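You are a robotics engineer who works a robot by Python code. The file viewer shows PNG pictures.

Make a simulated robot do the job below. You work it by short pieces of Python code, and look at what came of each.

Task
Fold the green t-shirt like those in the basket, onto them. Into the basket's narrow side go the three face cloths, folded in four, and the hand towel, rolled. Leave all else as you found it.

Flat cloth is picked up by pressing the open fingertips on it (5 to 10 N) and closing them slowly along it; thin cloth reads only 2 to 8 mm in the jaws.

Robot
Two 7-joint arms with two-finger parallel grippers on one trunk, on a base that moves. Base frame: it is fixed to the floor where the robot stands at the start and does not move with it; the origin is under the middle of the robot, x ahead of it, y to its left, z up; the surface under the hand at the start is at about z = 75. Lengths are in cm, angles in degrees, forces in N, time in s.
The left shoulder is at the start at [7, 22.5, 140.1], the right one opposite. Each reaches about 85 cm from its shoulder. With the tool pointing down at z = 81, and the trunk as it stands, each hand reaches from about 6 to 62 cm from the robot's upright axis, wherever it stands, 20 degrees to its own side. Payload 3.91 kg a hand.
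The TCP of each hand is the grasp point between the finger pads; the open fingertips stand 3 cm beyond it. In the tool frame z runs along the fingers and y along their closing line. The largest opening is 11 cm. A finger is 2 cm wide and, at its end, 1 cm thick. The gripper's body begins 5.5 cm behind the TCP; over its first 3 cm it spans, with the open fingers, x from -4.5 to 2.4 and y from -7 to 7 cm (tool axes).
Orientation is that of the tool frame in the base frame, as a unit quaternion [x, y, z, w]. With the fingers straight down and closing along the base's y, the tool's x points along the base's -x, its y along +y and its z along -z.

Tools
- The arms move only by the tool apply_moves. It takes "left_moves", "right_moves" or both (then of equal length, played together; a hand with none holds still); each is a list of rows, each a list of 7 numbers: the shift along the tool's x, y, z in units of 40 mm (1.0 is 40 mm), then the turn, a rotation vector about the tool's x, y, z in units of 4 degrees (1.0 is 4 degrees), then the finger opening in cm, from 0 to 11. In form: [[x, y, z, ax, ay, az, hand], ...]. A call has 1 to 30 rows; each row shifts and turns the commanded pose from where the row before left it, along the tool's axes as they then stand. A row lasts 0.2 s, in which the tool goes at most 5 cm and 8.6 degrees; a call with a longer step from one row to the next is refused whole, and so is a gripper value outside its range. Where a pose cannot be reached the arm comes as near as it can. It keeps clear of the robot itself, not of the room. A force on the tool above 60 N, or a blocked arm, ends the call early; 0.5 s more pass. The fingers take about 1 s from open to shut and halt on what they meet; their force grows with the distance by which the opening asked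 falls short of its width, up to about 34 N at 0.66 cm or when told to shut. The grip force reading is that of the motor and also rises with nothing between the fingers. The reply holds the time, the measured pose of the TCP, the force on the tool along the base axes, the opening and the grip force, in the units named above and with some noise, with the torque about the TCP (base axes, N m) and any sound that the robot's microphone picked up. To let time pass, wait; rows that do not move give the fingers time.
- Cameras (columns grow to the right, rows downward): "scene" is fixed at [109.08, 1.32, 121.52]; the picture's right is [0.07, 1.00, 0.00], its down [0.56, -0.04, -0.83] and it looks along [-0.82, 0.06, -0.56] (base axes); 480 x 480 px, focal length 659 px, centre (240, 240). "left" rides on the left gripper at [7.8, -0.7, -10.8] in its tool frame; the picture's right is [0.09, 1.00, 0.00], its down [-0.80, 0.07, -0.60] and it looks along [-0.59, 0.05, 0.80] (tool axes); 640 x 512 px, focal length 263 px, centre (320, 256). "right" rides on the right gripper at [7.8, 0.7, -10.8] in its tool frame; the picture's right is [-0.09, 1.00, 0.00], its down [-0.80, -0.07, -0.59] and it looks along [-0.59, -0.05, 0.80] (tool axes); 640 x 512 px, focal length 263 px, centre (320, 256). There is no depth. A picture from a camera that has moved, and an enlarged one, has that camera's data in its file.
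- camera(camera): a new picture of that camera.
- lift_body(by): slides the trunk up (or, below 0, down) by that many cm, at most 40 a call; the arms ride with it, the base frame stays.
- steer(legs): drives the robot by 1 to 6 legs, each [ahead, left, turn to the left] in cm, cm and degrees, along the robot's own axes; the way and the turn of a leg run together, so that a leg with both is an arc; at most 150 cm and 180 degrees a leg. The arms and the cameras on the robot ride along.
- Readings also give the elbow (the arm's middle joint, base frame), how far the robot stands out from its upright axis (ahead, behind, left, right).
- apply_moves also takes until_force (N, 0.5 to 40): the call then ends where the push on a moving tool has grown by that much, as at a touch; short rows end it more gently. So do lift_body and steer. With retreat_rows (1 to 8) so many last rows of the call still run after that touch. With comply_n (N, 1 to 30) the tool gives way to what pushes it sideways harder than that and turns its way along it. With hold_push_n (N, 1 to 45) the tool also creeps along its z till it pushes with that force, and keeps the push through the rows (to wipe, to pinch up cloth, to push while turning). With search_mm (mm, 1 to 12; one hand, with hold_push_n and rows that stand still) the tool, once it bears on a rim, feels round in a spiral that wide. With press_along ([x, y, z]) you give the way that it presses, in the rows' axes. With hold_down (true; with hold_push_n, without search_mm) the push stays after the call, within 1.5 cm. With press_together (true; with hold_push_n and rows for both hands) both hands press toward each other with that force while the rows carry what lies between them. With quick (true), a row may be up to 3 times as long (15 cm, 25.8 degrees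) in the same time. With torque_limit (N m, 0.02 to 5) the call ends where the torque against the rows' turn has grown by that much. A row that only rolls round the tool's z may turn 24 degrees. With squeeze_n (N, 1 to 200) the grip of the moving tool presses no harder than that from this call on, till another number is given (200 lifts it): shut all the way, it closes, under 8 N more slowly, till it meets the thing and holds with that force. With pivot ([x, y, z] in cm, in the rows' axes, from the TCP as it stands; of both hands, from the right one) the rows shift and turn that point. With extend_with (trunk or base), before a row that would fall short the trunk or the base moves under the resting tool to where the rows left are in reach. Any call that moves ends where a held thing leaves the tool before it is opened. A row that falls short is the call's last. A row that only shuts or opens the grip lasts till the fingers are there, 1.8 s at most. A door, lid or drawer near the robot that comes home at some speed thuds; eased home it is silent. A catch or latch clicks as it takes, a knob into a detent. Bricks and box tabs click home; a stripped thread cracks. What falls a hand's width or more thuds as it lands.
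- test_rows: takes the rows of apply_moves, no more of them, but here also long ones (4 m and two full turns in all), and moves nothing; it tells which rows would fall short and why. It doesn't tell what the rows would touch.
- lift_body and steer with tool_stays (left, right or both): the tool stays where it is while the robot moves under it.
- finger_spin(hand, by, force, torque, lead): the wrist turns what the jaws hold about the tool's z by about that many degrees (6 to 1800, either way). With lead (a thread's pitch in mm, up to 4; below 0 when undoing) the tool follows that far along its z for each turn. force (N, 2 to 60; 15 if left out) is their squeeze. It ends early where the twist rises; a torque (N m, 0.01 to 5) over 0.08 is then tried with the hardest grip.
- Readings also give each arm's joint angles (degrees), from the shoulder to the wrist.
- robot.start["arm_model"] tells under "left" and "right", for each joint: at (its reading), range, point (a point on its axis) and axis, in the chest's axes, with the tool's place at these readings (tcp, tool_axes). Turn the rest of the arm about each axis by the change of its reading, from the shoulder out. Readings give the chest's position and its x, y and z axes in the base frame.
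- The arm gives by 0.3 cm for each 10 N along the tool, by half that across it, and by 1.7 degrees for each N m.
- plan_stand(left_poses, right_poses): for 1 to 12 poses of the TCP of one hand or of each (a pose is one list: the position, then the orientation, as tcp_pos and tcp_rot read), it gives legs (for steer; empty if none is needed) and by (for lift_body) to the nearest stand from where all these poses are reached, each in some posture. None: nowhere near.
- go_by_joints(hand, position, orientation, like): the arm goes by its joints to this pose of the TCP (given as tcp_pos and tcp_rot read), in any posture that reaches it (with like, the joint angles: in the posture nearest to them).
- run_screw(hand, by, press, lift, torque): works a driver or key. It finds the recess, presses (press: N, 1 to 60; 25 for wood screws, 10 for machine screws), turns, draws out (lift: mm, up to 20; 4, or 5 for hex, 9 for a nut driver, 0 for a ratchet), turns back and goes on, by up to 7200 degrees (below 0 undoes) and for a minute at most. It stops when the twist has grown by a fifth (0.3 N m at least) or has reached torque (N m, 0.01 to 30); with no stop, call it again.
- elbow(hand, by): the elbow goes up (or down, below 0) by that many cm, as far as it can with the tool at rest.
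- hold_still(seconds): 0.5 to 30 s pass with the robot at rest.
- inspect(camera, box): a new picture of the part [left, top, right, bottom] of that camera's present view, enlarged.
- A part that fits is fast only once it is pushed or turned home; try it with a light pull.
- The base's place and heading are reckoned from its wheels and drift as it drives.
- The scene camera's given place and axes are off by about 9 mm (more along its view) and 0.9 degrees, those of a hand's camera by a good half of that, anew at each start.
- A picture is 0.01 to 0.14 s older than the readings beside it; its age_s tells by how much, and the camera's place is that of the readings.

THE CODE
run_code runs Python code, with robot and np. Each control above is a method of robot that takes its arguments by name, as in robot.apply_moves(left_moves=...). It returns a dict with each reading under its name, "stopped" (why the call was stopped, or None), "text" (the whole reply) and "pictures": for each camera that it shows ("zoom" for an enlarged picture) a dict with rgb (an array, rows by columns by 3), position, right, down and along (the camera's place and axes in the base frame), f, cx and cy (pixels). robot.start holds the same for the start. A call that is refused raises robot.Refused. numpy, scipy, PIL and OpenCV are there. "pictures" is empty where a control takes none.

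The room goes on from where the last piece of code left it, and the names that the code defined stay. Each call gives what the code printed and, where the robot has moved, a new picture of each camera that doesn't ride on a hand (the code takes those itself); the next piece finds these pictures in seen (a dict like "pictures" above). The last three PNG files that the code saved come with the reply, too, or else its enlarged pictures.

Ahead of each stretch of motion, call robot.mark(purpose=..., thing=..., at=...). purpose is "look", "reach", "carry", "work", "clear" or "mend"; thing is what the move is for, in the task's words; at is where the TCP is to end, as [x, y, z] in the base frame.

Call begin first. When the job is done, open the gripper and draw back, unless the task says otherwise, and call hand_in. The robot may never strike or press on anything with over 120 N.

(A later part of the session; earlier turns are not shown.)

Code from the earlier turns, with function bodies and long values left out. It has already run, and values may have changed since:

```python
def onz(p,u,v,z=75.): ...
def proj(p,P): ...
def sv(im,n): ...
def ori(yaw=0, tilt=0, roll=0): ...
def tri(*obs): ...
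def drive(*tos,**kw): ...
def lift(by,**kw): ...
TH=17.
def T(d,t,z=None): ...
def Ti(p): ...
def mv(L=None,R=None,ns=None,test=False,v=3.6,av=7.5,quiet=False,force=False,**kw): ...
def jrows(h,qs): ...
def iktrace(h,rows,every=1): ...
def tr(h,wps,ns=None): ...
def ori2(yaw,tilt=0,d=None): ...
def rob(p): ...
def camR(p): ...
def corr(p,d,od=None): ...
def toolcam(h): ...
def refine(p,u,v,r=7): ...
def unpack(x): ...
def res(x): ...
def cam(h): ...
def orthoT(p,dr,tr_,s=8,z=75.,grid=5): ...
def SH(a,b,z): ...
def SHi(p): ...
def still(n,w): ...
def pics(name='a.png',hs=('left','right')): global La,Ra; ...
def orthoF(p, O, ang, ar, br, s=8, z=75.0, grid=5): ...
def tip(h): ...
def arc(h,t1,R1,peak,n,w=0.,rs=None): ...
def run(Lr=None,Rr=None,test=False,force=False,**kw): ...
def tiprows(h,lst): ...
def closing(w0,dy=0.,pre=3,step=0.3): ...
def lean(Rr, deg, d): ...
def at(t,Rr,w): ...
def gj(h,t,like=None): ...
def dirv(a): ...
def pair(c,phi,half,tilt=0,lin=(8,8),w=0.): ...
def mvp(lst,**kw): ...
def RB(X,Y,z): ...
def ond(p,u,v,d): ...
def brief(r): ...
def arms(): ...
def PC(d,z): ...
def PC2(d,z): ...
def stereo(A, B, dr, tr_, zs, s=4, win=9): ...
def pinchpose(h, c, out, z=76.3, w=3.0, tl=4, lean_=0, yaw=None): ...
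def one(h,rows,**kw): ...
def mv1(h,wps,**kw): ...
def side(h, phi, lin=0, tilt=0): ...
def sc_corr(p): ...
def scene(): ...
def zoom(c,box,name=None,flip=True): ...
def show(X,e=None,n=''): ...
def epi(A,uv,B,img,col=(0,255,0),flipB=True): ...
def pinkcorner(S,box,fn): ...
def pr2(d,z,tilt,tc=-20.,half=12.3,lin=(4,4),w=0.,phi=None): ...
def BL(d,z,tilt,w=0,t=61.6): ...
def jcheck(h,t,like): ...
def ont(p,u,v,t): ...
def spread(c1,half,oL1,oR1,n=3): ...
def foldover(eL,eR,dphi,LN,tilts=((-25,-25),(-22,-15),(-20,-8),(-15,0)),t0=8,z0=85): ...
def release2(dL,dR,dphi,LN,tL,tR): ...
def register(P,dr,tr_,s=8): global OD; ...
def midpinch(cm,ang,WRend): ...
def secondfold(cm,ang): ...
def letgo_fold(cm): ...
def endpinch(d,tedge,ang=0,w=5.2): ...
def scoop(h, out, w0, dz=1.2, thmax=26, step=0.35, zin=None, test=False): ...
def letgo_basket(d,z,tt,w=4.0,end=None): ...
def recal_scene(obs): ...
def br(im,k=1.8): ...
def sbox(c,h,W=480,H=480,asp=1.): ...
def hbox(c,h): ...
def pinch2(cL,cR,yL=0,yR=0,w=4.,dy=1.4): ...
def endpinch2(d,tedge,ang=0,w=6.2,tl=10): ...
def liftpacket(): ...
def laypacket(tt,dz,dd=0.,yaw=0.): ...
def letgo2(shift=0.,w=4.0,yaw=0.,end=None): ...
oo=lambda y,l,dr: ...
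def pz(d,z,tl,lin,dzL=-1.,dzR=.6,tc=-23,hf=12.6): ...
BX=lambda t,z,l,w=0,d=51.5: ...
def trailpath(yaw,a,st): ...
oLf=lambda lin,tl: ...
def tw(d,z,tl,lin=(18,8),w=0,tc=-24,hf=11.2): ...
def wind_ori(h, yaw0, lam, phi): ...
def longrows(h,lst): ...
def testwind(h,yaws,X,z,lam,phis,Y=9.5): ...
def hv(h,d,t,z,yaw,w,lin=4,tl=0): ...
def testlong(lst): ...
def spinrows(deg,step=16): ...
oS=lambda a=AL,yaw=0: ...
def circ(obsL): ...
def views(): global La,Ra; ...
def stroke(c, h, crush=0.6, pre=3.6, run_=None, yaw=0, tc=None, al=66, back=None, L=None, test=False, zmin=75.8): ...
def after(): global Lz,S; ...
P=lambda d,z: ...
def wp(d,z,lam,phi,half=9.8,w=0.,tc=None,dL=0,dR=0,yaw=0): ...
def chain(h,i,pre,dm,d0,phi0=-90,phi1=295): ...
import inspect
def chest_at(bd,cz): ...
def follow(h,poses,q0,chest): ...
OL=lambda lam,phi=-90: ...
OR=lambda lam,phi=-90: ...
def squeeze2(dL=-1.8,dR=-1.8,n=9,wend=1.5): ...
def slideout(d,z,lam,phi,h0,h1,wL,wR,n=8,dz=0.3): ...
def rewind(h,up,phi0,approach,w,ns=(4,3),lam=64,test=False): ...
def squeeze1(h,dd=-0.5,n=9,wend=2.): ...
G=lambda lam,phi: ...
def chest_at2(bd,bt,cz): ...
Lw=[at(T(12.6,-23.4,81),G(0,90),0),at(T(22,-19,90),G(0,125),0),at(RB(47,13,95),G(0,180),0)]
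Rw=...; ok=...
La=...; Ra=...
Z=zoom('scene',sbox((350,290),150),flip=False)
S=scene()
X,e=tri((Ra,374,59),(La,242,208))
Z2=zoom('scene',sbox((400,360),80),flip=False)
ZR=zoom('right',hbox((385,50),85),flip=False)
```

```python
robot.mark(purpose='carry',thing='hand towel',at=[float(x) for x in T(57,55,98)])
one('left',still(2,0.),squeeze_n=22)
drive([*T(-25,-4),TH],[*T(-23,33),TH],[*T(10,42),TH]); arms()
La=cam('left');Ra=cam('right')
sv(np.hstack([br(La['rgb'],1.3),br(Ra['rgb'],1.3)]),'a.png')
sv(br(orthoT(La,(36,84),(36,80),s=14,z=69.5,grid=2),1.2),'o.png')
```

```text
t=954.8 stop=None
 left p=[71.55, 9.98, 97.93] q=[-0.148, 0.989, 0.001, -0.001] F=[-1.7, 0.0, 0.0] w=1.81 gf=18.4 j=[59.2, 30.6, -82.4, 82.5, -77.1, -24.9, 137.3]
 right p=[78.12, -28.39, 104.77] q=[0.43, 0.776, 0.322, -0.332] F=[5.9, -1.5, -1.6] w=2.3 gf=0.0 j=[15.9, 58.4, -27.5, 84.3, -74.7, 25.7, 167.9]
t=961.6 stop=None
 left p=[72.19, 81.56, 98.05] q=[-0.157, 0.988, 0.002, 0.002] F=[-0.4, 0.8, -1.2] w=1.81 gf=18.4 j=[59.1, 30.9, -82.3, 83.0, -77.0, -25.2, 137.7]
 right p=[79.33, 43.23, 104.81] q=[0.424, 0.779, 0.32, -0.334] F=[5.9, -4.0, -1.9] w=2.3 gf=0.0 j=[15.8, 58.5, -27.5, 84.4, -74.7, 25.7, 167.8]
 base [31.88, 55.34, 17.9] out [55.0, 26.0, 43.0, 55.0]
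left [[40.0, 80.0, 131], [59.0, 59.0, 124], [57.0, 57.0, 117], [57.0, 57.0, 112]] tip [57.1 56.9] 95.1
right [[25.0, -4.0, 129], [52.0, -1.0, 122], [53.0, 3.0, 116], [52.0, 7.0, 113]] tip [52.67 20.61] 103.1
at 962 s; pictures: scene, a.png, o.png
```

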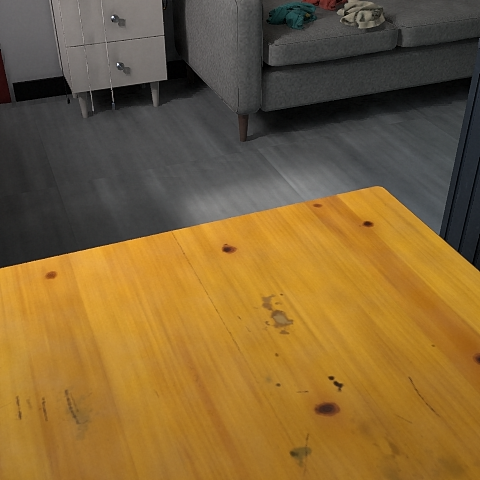

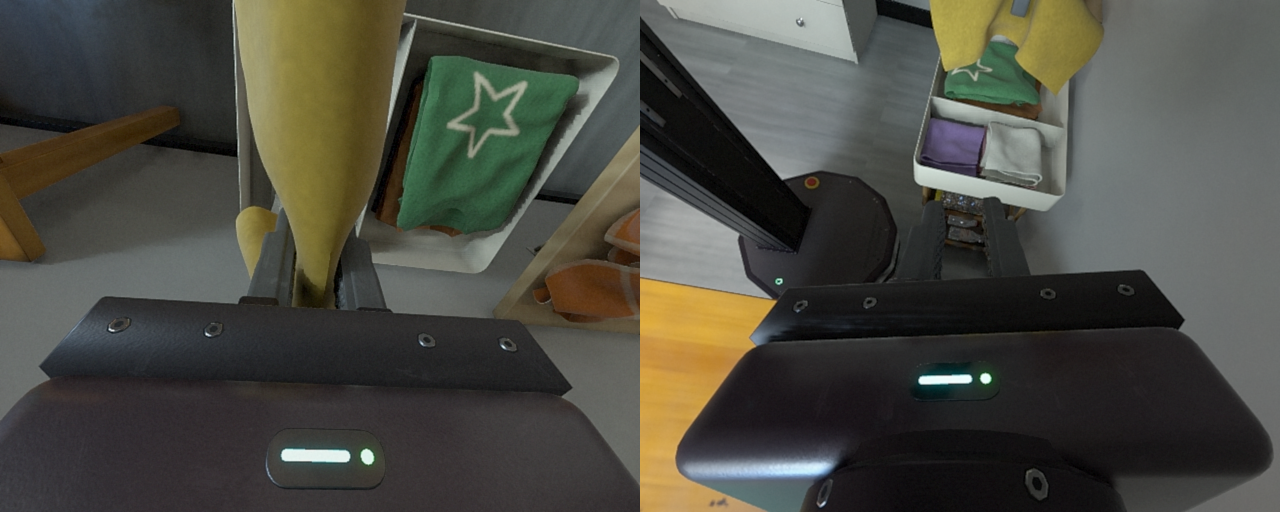

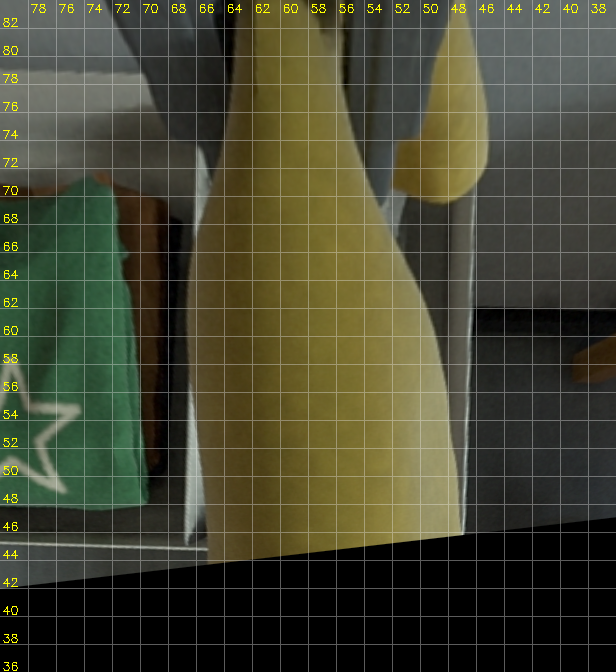

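```python
im=orthoT(Ra,(36,84),(36,80),s=14,z=69.5,grid=2); sv(br(im,1.2),'o.png')
robot.mark(purpose='carry',thing='hand towel',at=[float(x) for x in T(58,55,82)])
lift(-14.5)
GP=lambda al,yaw=-1.: ori(TH+yaw,al)
Lw=[at(T(58.6,55,79.5),GP(26),0)]; Rw=[at(T(59,28,89),OR(62,255),2.3)]
full=Lw+[at(T(58.5,53,72),GP(26),0),at(T(61.5,51.5,68),GP(20),0),at(T(62,51,65.3),GP(0),0)]
mv(full,None,test=True)
if mv(Lw,Rw,test=True):
    mv(Lw,Rw,ns=[6]); arms()
La=cam('left');Ra=cam('right')
sv(np.hstack([br(La['rgb'],1.3),br(Ra['rgb'],1.3)]),'a.png')
```

```text
t=964.2 stop=None
 left p=[72.32, 81.66, 83.55] q=[-0.157, 0.988, 0.001, 0.002] F=[-1.3, 0.9, 0.0] w=1.81 gf=18.3 j=[59.0, 30.7, -82.3, 82.7, -77.0, -25.2, 137.6]
 right p=[79.38, 43.33, 90.28] q=[0.424, 0.779, 0.319, -0.334] F=[5.1, -0.4, 0.5] w=2.3 gf=0.1 j=[15.8, 58.3, -27.4, 84.2, -74.8, 25.6, 167.6]
 chest [32.47, 55.19, 129.63] [49.6, 98.8, 116.1] [59.1, 13.9, 114.2]
[4, 3, 2, 3] every row is in reach
[4] every row is in reach
t=967.2 stop=None
 left p=[72.92, 79.9, 82.15] q=[-0.137, 0.965, 0.031, 0.221] F=[-0.5, 1.1, -1.1] w=1.81 gf=18.7 j=[53.8, 39.0, -91.4, 99.7, -44.8, -50.1, 127.4]
 right p=[83.34, 51.91, 90.4] q=[0.417, 0.748, 0.359, -0.37] F=[5.7, -3.5, -0.9] w=2.3 gf=0.0 j=[28.5, 44.4, -33.5, 71.0, -76.3, 24.2, 167.3]
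left [[37.0, 83.0, 115], [50.0, 60.0, 105], [49.0, 55.0, 99], [51.0, 55.0, 94]] tip [58.6  55.07] 79.4
right [[31.0, 1.0, 111], [58.0, 4.0, 105], [59.0, 8.0, 99], [59.0, 13.0, 97]] tip [59.09 27.93] 89.0
at 968 s; pictures: scene, o.png, a.png
```

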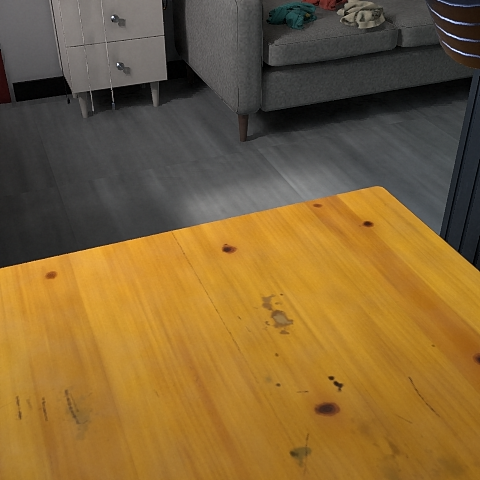

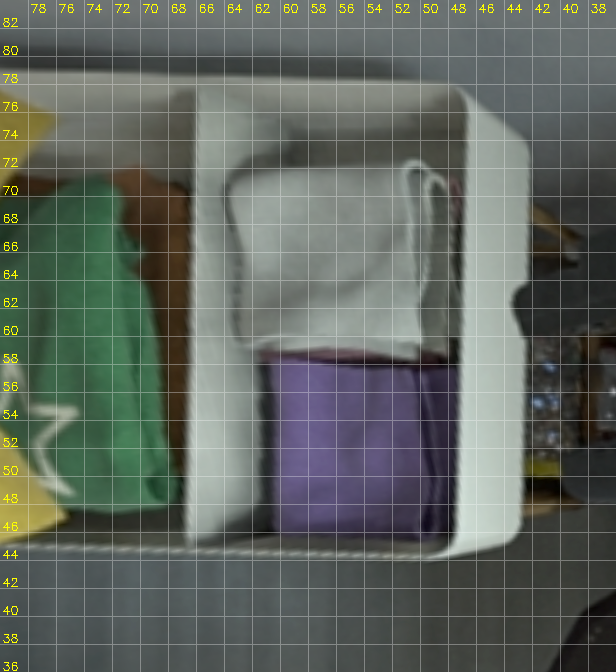

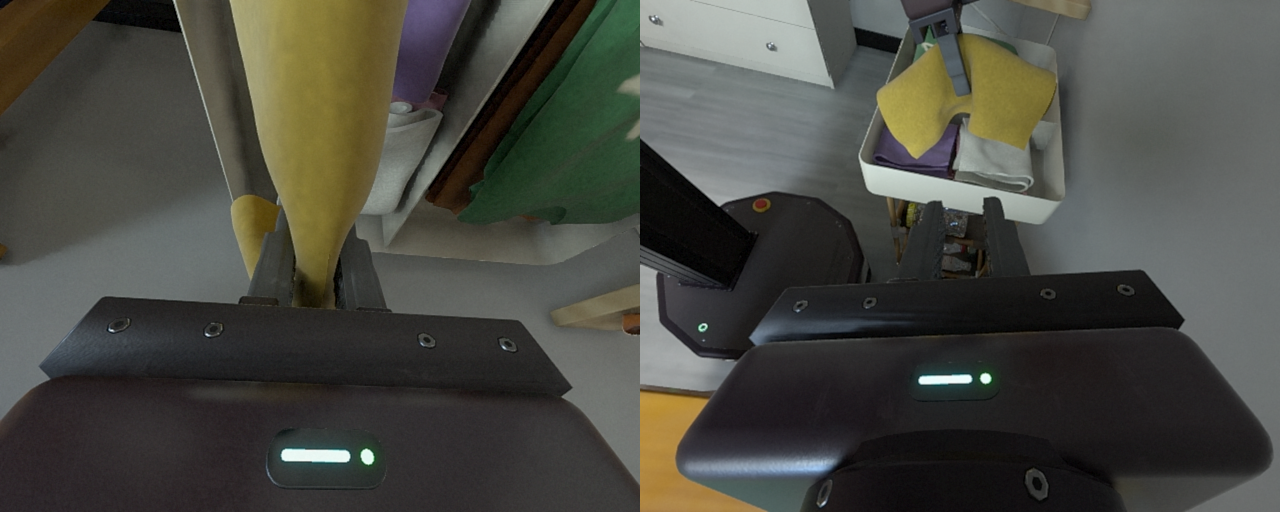

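```python
ZR=zoom('right',hbox((322,120),105),flip=False); sv(br(ZR['rgb'],1.2),'zr.png')
for n,(u,v),t in [('near flap corner',(277,158),49),('near end top',(236,97),55),('far end top',(415,76),55),('far flap corner',(385,149),49),('far bulge',(330,133),49.5),('tip',(322,95),53.5)]:
    print(n,np.round(ont(Ra,u,v,t),1))
for n,(u,v) in [('rim near right',(222,163)),('rim far right',(422,201)),('rim far left',(414,47)),('rim mid',(320,182))]: show(onz(Ra,u,v,69.5),n=n)
sv(br(orthoT(La,(40,84),(40,76),s=14,z=69.5,grid=2),1.2),'o.png')
```

```text
near flap corner [53.2 49.  70.9]
near end top [46.2 55.  75.2]
far end top [69.8 55.  83.2]
far flap corner [68.4 49.  76.4]
far bulge [60.3 49.5 76.8]
tip [58.5 53.5 79.2]
rim near right d,t,z= [45.  47.3 69.5] None
rim far right d,t,z= [77.5 46.9 69.5] None
rim far left d,t,z= [79.1 92.8 69.5] None
rim mid d,t,z= [60.3 47.  69.5] None
at 968 s; pictures: zr.png, o.png
```

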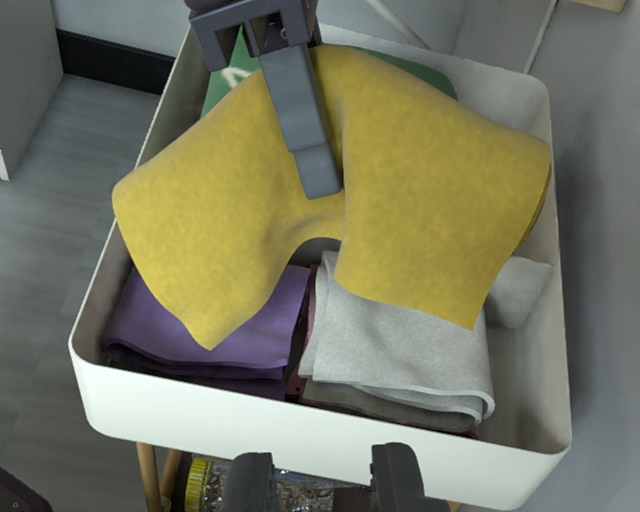

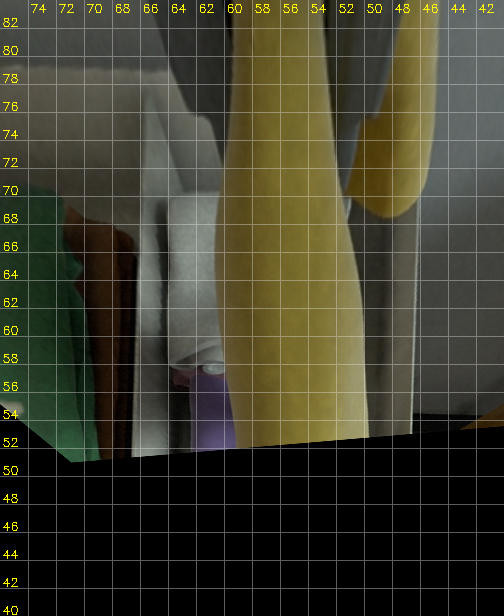

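```python
Lw=[at(T(58.4,54.2,74),GP(26),0),at(T(58.7,53.4,71.3),GP(26),0)]
robot.mark(purpose='carry',thing='hand towel',at=[float(x) for x in at(T(62,51.4,66.5),GP(0),0)[0]])
mv(Lw,None,ns=[4,3]); arms()
La=cam('left');Ra=cam('right')
ZR=zoom('right',hbox((322,130),105),flip=False); sv(br(ZR['rgb'],1.2),'zr.png'); sv(br(La['rgb'],1.4),'a.png')
```

```text
t=970.0 stop=None
 left p=[73.53, 78.22, 73.98] q=[-0.136, 0.965, 0.03, 0.224] F=[-1.4, 3.1, 0.1] w=1.81 gf=18.0 j=[49.9, 30.7, -99.5, 85.1, -27.3, -46.9, 118.1]
 right p=[83.33, 51.89, 90.38] q=[0.417, 0.748, 0.359, -0.37] F=[5.6, -3.4, -0.9] w=2.3 gf=0.2 j=[28.5, 44.4, -33.6, 71.0, -76.3, 24.2, 167.3]
left [[38.0, 80.0, 112], [49.0, 58.0, 97], [49.0, 53.0, 91], [51.0, 53.0, 86]] tip [58.71 53.27] 71.3
right [[31.0, 1.0, 111], [58.0, 4.0, 105], [59.0, 8.0, 99], [59.0, 13.0, 97]] tip [59.07 27.91] 89.0
at 971 s; pictures: scene, zr.png, a.png
```

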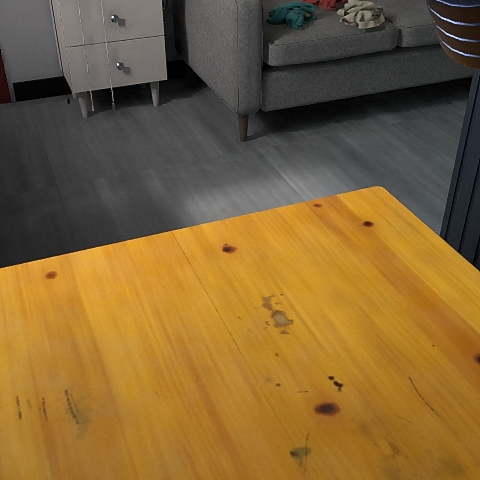

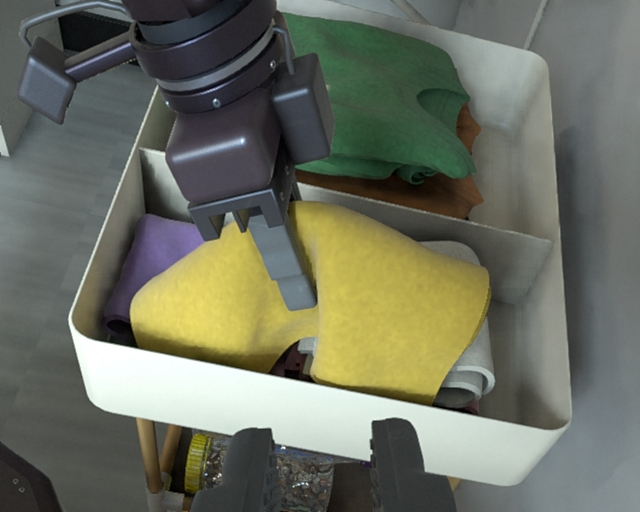

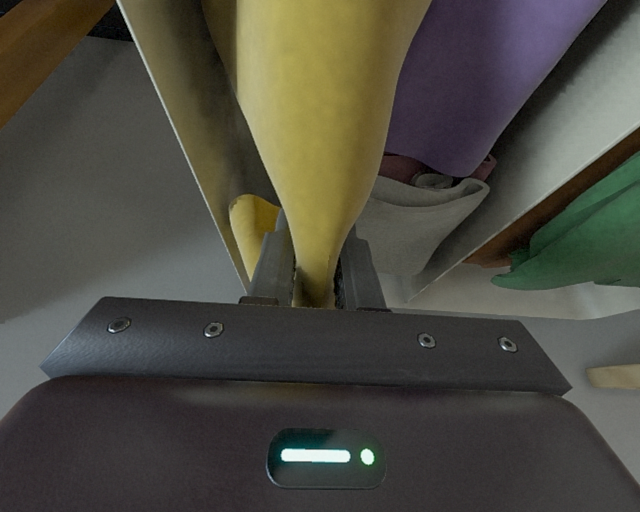

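```python
Lw=[at(T(59.6,53.0,70.0),GP(26),0),at(T(62.0,52.0,67.8),GP(22),0)]
mv(Lw,None,ns=[2,4]); arms()
La=cam('left');Ra=cam('right')
ZR=zoom('right',hbox((322,130),105),flip=False); sv(br(ZR['rgb'],1.2),'zr.png'); sv(br(La['rgb'],1.4),'a.png')
```

```text
t=973.2 stop=None
 left p=[77.15, 78.11, 70.57] q=[-0.136, 0.972, 0.03, 0.19] F=[-2.1, 0.5, 0.4] w=1.81 gf=18.7 j=[49.6, 21.4, -97.5, 68.1, -31.5, -38.5, 117.0]
 right p=[83.33, 51.87, 90.38] q=[0.417, 0.748, 0.359, -0.37] F=[5.8, -3.2, -1.1] w=2.3 gf=0.1 j=[28.4, 44.5, -33.4, 71.3, -76.3, 24.2, 167.5]
left [[39.0, 75.0, 111], [53.0, 56.0, 95], [53.0, 52.0, 88], [56.0, 52.0, 83]] tip [61.95 52.14] 67.8
right [[31.0, 1.0, 111], [58.0, 4.0, 105], [59.0, 8.0, 99], [59.0, 13.0, 97]] tip [59.07 27.89] 89.0
at 973 s; pictures: scene, zr.png, a.png
```

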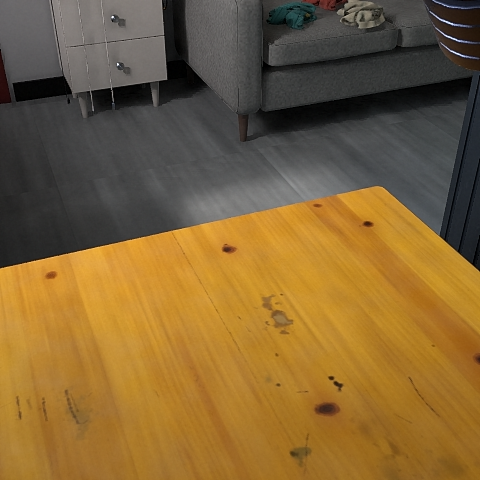

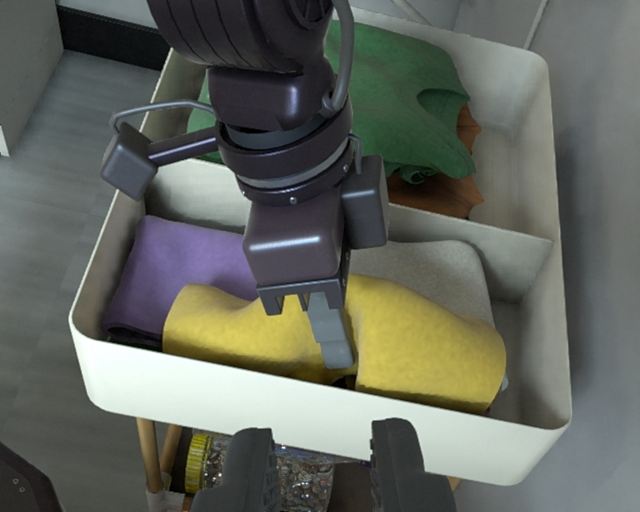

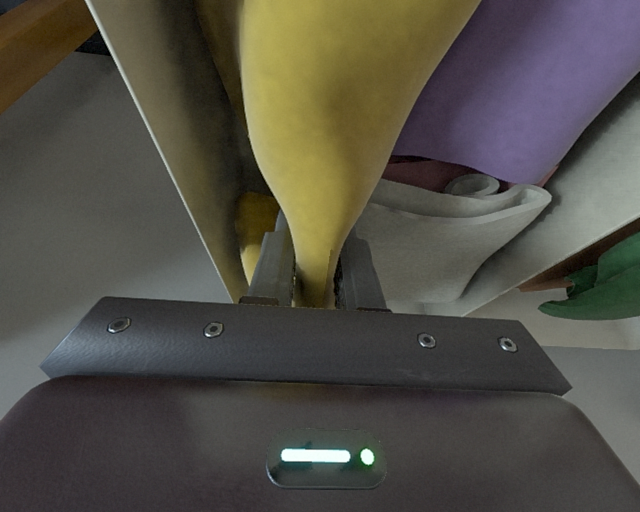

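```python
for n,(u,v),t in [('near end top',(170,310),52.5),('far end top',(503,350),52.)]: print(n,np.round(ont(ZR,u,v,t),1))
Lw=[at(T(61.7,51.7,66.9),GP(12),0),at(T(61.2,51.4,66.4),GP(1),0)]
mv(Lw,None,ns=[3,3]); arms()
La=cam('left');Ra=cam('right')
ZR=zoom('right',hbox((322,130),105),flip=False); sv(br(ZR['rgb'],1.2),'zr.png'); sv(br(La['rgb'],1.4),'a.png')
```

```text
near end top [49.8 52.5 67.9]
far end top [72.9 52.  70.4]
t=974.8 stop=None
 left p=[77.79, 77.5, 69.42] q=[-0.14, 0.99, 0.001, 0.009] F=[-2.1, -0.1, 0.4] w=1.81 gf=18.7 j=[51.3, 5.4, -87.2, 37.4, -55.8, -21.6, 112.5]
 right p=[83.36, 51.84, 90.36] q=[0.417, 0.748, 0.359, -0.37] F=[5.9, -3.2, -1.2] w=2.3 gf=0.0 j=[28.4, 44.5, -33.4, 71.5, -76.2, 24.1, 167.6]
left [[41.0, 67.0, 111], [62.0, 54.0, 96], [61.0, 51.0, 89], [61.0, 51.0, 83]] tip [61.3  51.37] 66.4
right [[31.0, 1.0, 111], [58.0, 4.0, 105], [59.0, 8.0, 99], [59.0, 13.0, 97]] tip [59.09 27.85] 89.0
at 975 s; pictures: scene, zr.png, a.png
```

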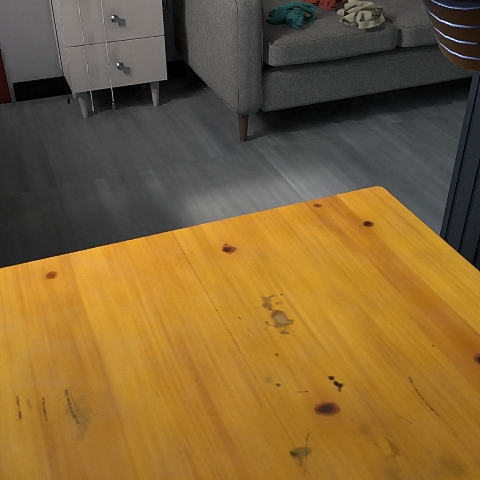

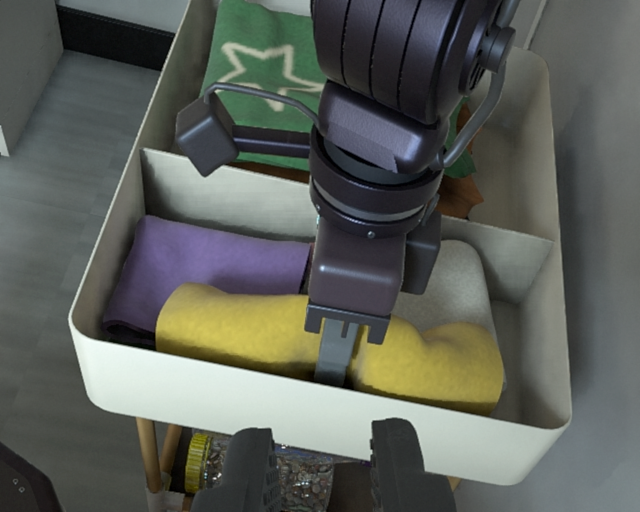

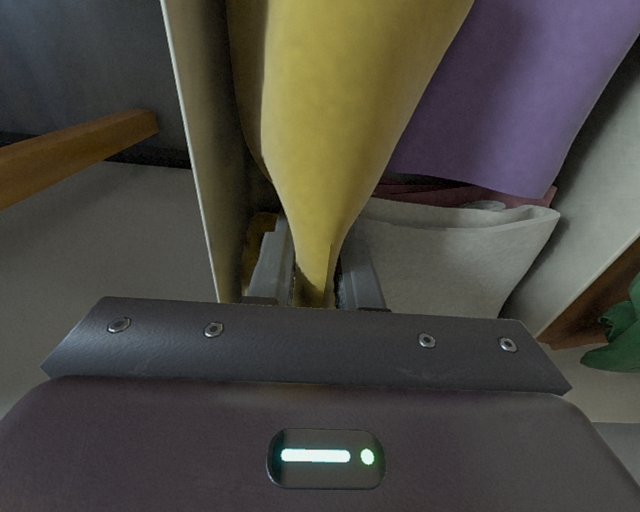

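```python
mv([at(T(59.2,51.3,66.4),GP(2),0)],None,ns=[4]); arms()
La=cam('left');Ra=cam('right')
ZR=zoom('right',hbox((322,130),105),flip=False); sv(br(ZR['rgb'],1.2),'zr.png'); sv(br(La['rgb'],1.4),'a.png')
```

```text
t=976.1 stop=None
 left p=[75.73, 76.8, 69.4] q=[-0.137, 0.99, 0.0, 0.018] F=[0.7, 0.5, -0.3] w=1.81 gf=19.2 j=[50.5, 10.4, -89.7, 48.0, -54.7, -23.8, 117.6]
 right p=[83.34, 51.88, 90.38] q=[0.417, 0.748, 0.359, -0.37] F=[6.4, -3.1, -1.1] w=2.3 gf=0.1 j=[28.4, 44.5, -33.4, 71.3, -76.2, 24.1, 167.4]
left [[41.0, 70.0, 111], [59.0, 54.0, 95], [58.0, 51.0, 89], [58.0, 51.0, 83]] tip [59.18 51.29] 66.4
right [[31.0, 1.0, 111], [58.0, 4.0, 105], [59.0, 8.0, 99], [59.0, 13.0, 97]] tip [59.08 27.9 ] 89.0
at 976 s; pictures: scene, zr.png, a.png
```

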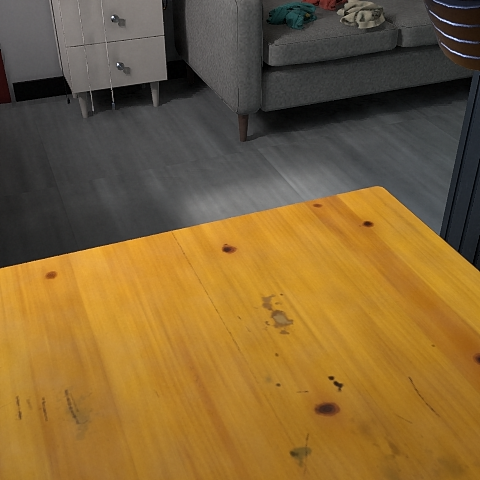

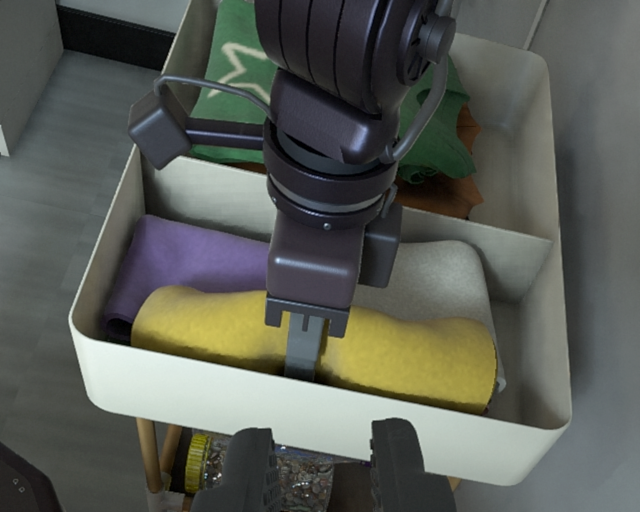

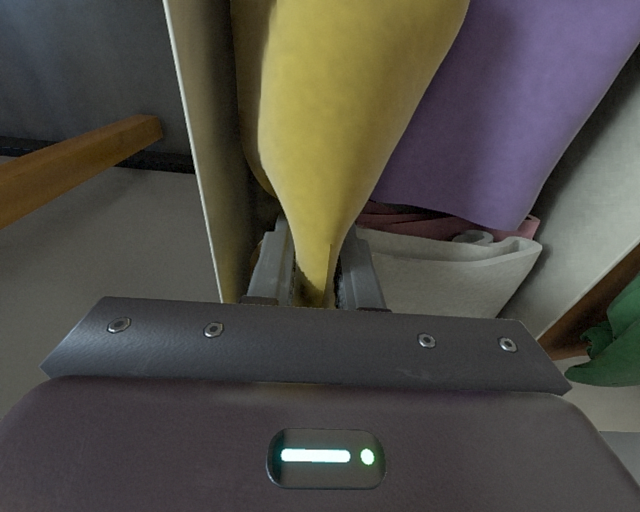

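```python
R0=GP(2); rows=[]
ws=[2.6,3.5,4.4,5.3,6.2,7.0]
lst=[(T(59.2,51.3+max(0,(w-3.4))/2*0.92,66.4+0.1*i),R0,w) for i,w in enumerate(ws)]
lst+=[(T(59.2,53.0,67.0),R0,7.0)]*2+[(T(59.2,53.0,z),R0,7.0) for z in (68,69.5,71.5,74,77)]
robot.mark(purpose='clear',thing='hand towel',at=[float(x) for x in T(59.2,53,80)])
one('left',tiprows('left',lst)); arms()
La=cam('left');Ra=cam('right')
ZR=zoom('right',hbox((322,130),105),flip=False); sv(br(ZR['rgb'],1.2),'zr.png'); sv(br(La['rgb'],1.4),'a.png')
```

```text
t=979.2 stop=None
 left p=[75.22, 78.44, 80.03] q=[-0.138, 0.99, 0.005, 0.016] F=[-0.2, -0.3, -0.6] w=6.99 gf=0.0 j=[56.8, 21.8, -83.0, 71.6, -71.8, -28.4, 131.2]
 right p=[83.33, 51.87, 90.38] q=[0.417, 0.748, 0.359, -0.37] F=[6.1, -3.0, -1.1] w=2.3 gf=0.0 j=[28.4, 44.5, -33.4, 71.3, -76.3, 24.2, 167.4]
left [[42.0, 75.0, 114], [60.0, 55.0, 106], [58.0, 53.0, 99], [58.0, 53.0, 94]] tip [59.17 53.03] 77.0
right [[31.0, 1.0, 111], [58.0, 4.0, 105], [59.0, 8.0, 99], [59.0, 13.0, 97]] tip [59.07 27.89] 89.0
at 979 s; pictures: scene, zr.png, a.png
```

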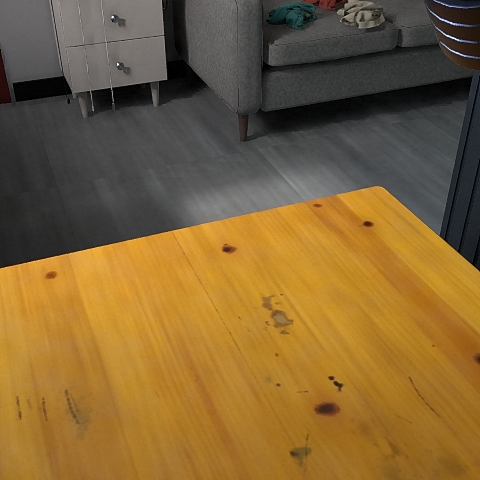

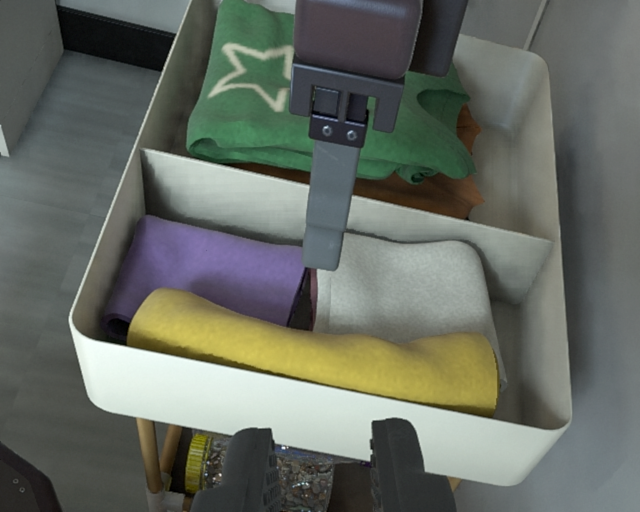

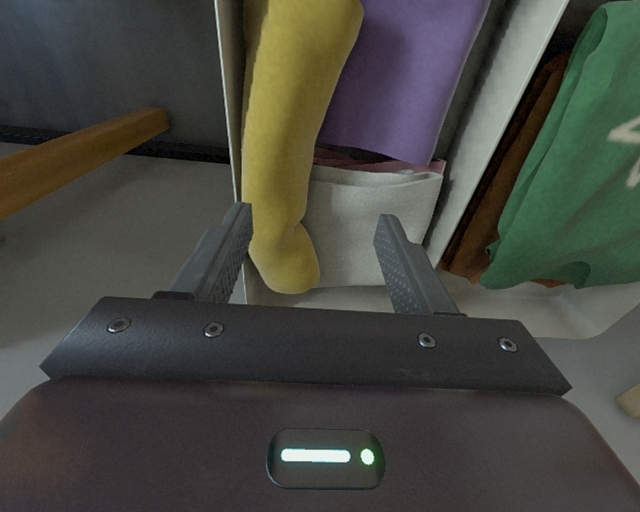

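```python
Lw=[at(T(49,58,93),GP(0),9.)]; Rw=[at(T(54,23,94),OR(60,252),9.)]
robot.mark(purpose='clear',thing='hand towel',at=[float(x) for x in Lw[0][0]])
if mv(Lw,Rw,test=True): mv(Lw,Rw,ns=[7]); arms()
La=cam('left');Ra=cam('right')
sv(np.hstack([br(La['rgb'],1.3),br(Ra['rgb'],1.3)]),'a.png')
c=proj(La,T(60,57,66))[0]; ZL=zoom('left',hbox(c,100),flip=False); sv(br(ZL['rgb'][::-1,::-1],1.3),'zl.png')
c=proj(Ra,T(60,62,66))[0]; ZR=zoom('right',hbox(c,90),flip=False); sv(br(ZR['rgb'],1.2),'zr.png')
```

```text
[6] every row is in reach
t=981.8 stop=None
 left p=[64.15, 80.15, 96.04] q=[-0.143, 0.99, -0.001, 0.001] F=[-1.3, -0.7, -0.7] w=8.97 gf=0.0 j=[92.5, 41.1, -107.4, 118.6, -75.0, -6.0, 165.0]
 right p=[79.87, 45.82, 95.58] q=[0.398, 0.769, 0.356, -0.351] F=[5.4, -3.1, -0.5] w=9.02 gf=0.1 j=[17.1, 59.6, -24.8, 90.0, -74.3, 30.2, 172.4]
left [[41.0, 84.0, 130], [49.0, 58.0, 123], [49.0, 58.0, 115], [49.0, 58.0, 110]] tip [48.99 57.89] 93.0
right [[25.0, -4.0, 115], [53.0, 0.0, 112], [54.0, 4.0, 105], [54.0, 9.0, 102]] tip [53.97 23.06] 94.1
at 982 s; pictures: scene, a.png, zl.png, zr.png
```

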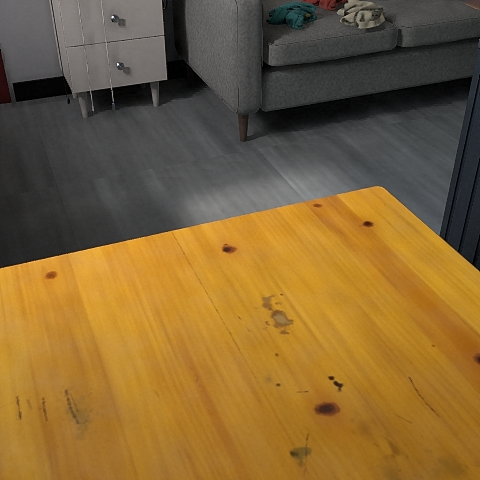

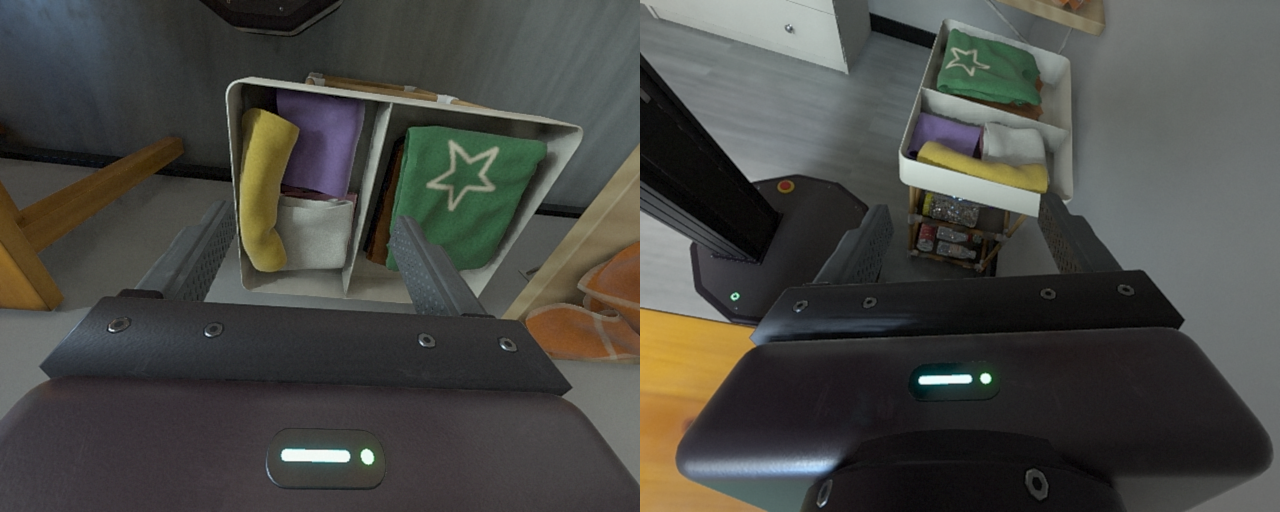

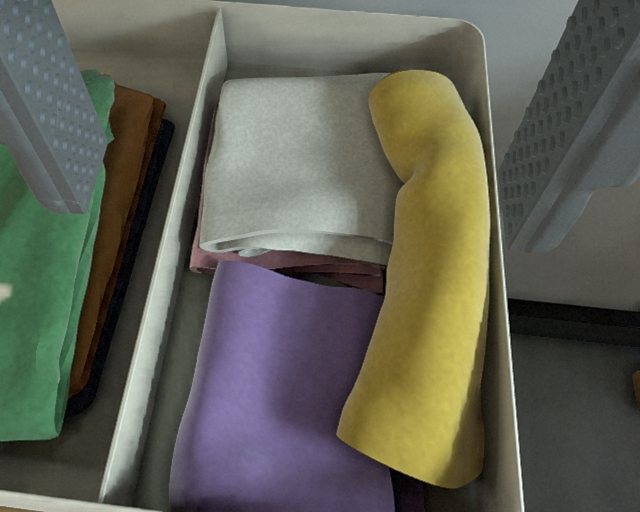

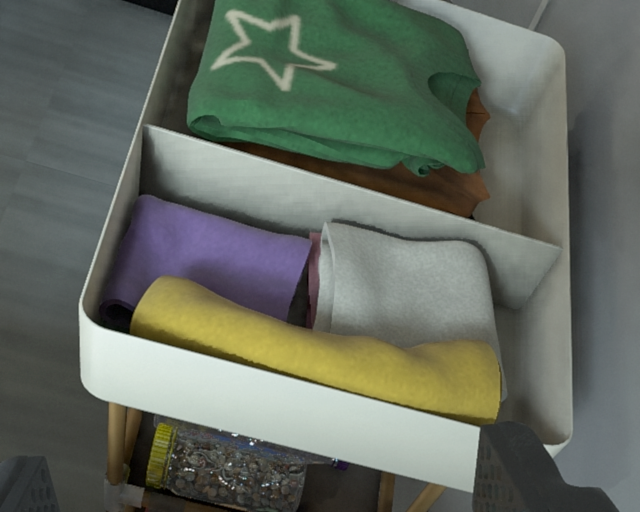

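```python
c=proj(La,T(51,56,65))[0]; Z1=zoom('left',hbox(c,62),flip=False); sv(br(Z1['rgb'][::-1,::-1],1.7),'zl.png')
c=proj(Ra,T(49,54,65))[0]; Z2=zoom('right',hbox(c,43),flip=False); sv(br(Z2['rgb'],1.7),'zr.png')
im=orthoT(La,(40,82),(42,96),s=13,z=66,grid=2); sv(br(im,1.4),'o.png')
```

```text
at 982 s; pictures: zl.png, zr.png, o.png
```

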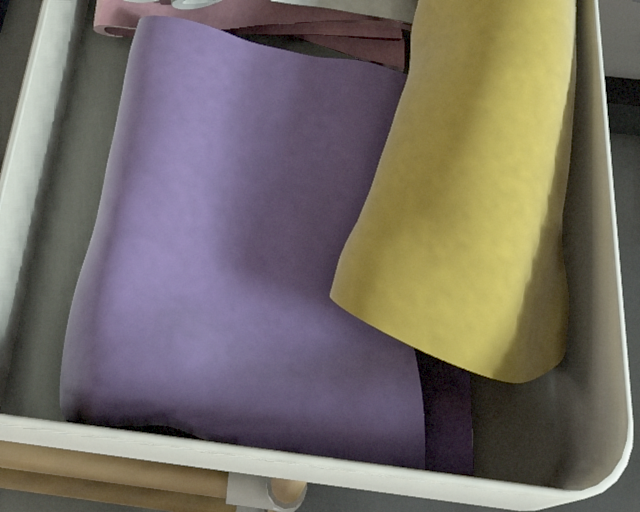

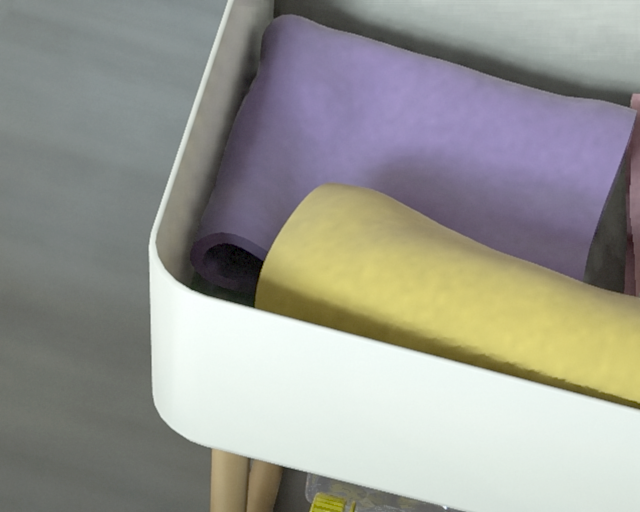

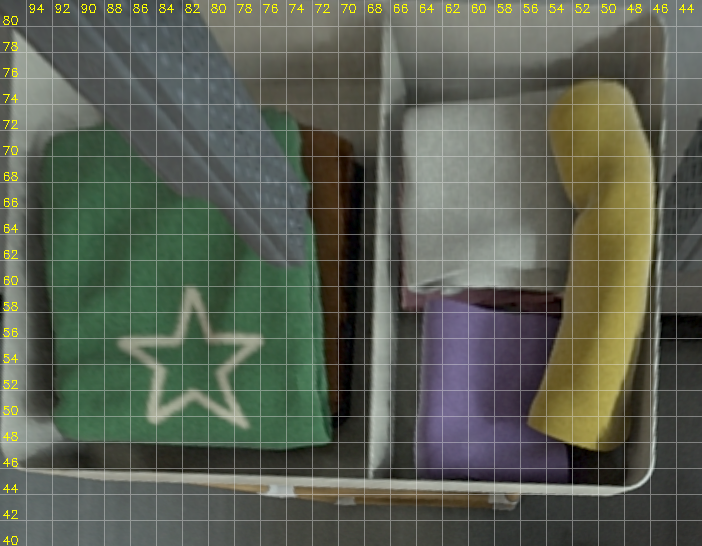

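Request:
hand_in()

```text
Handed in.
```

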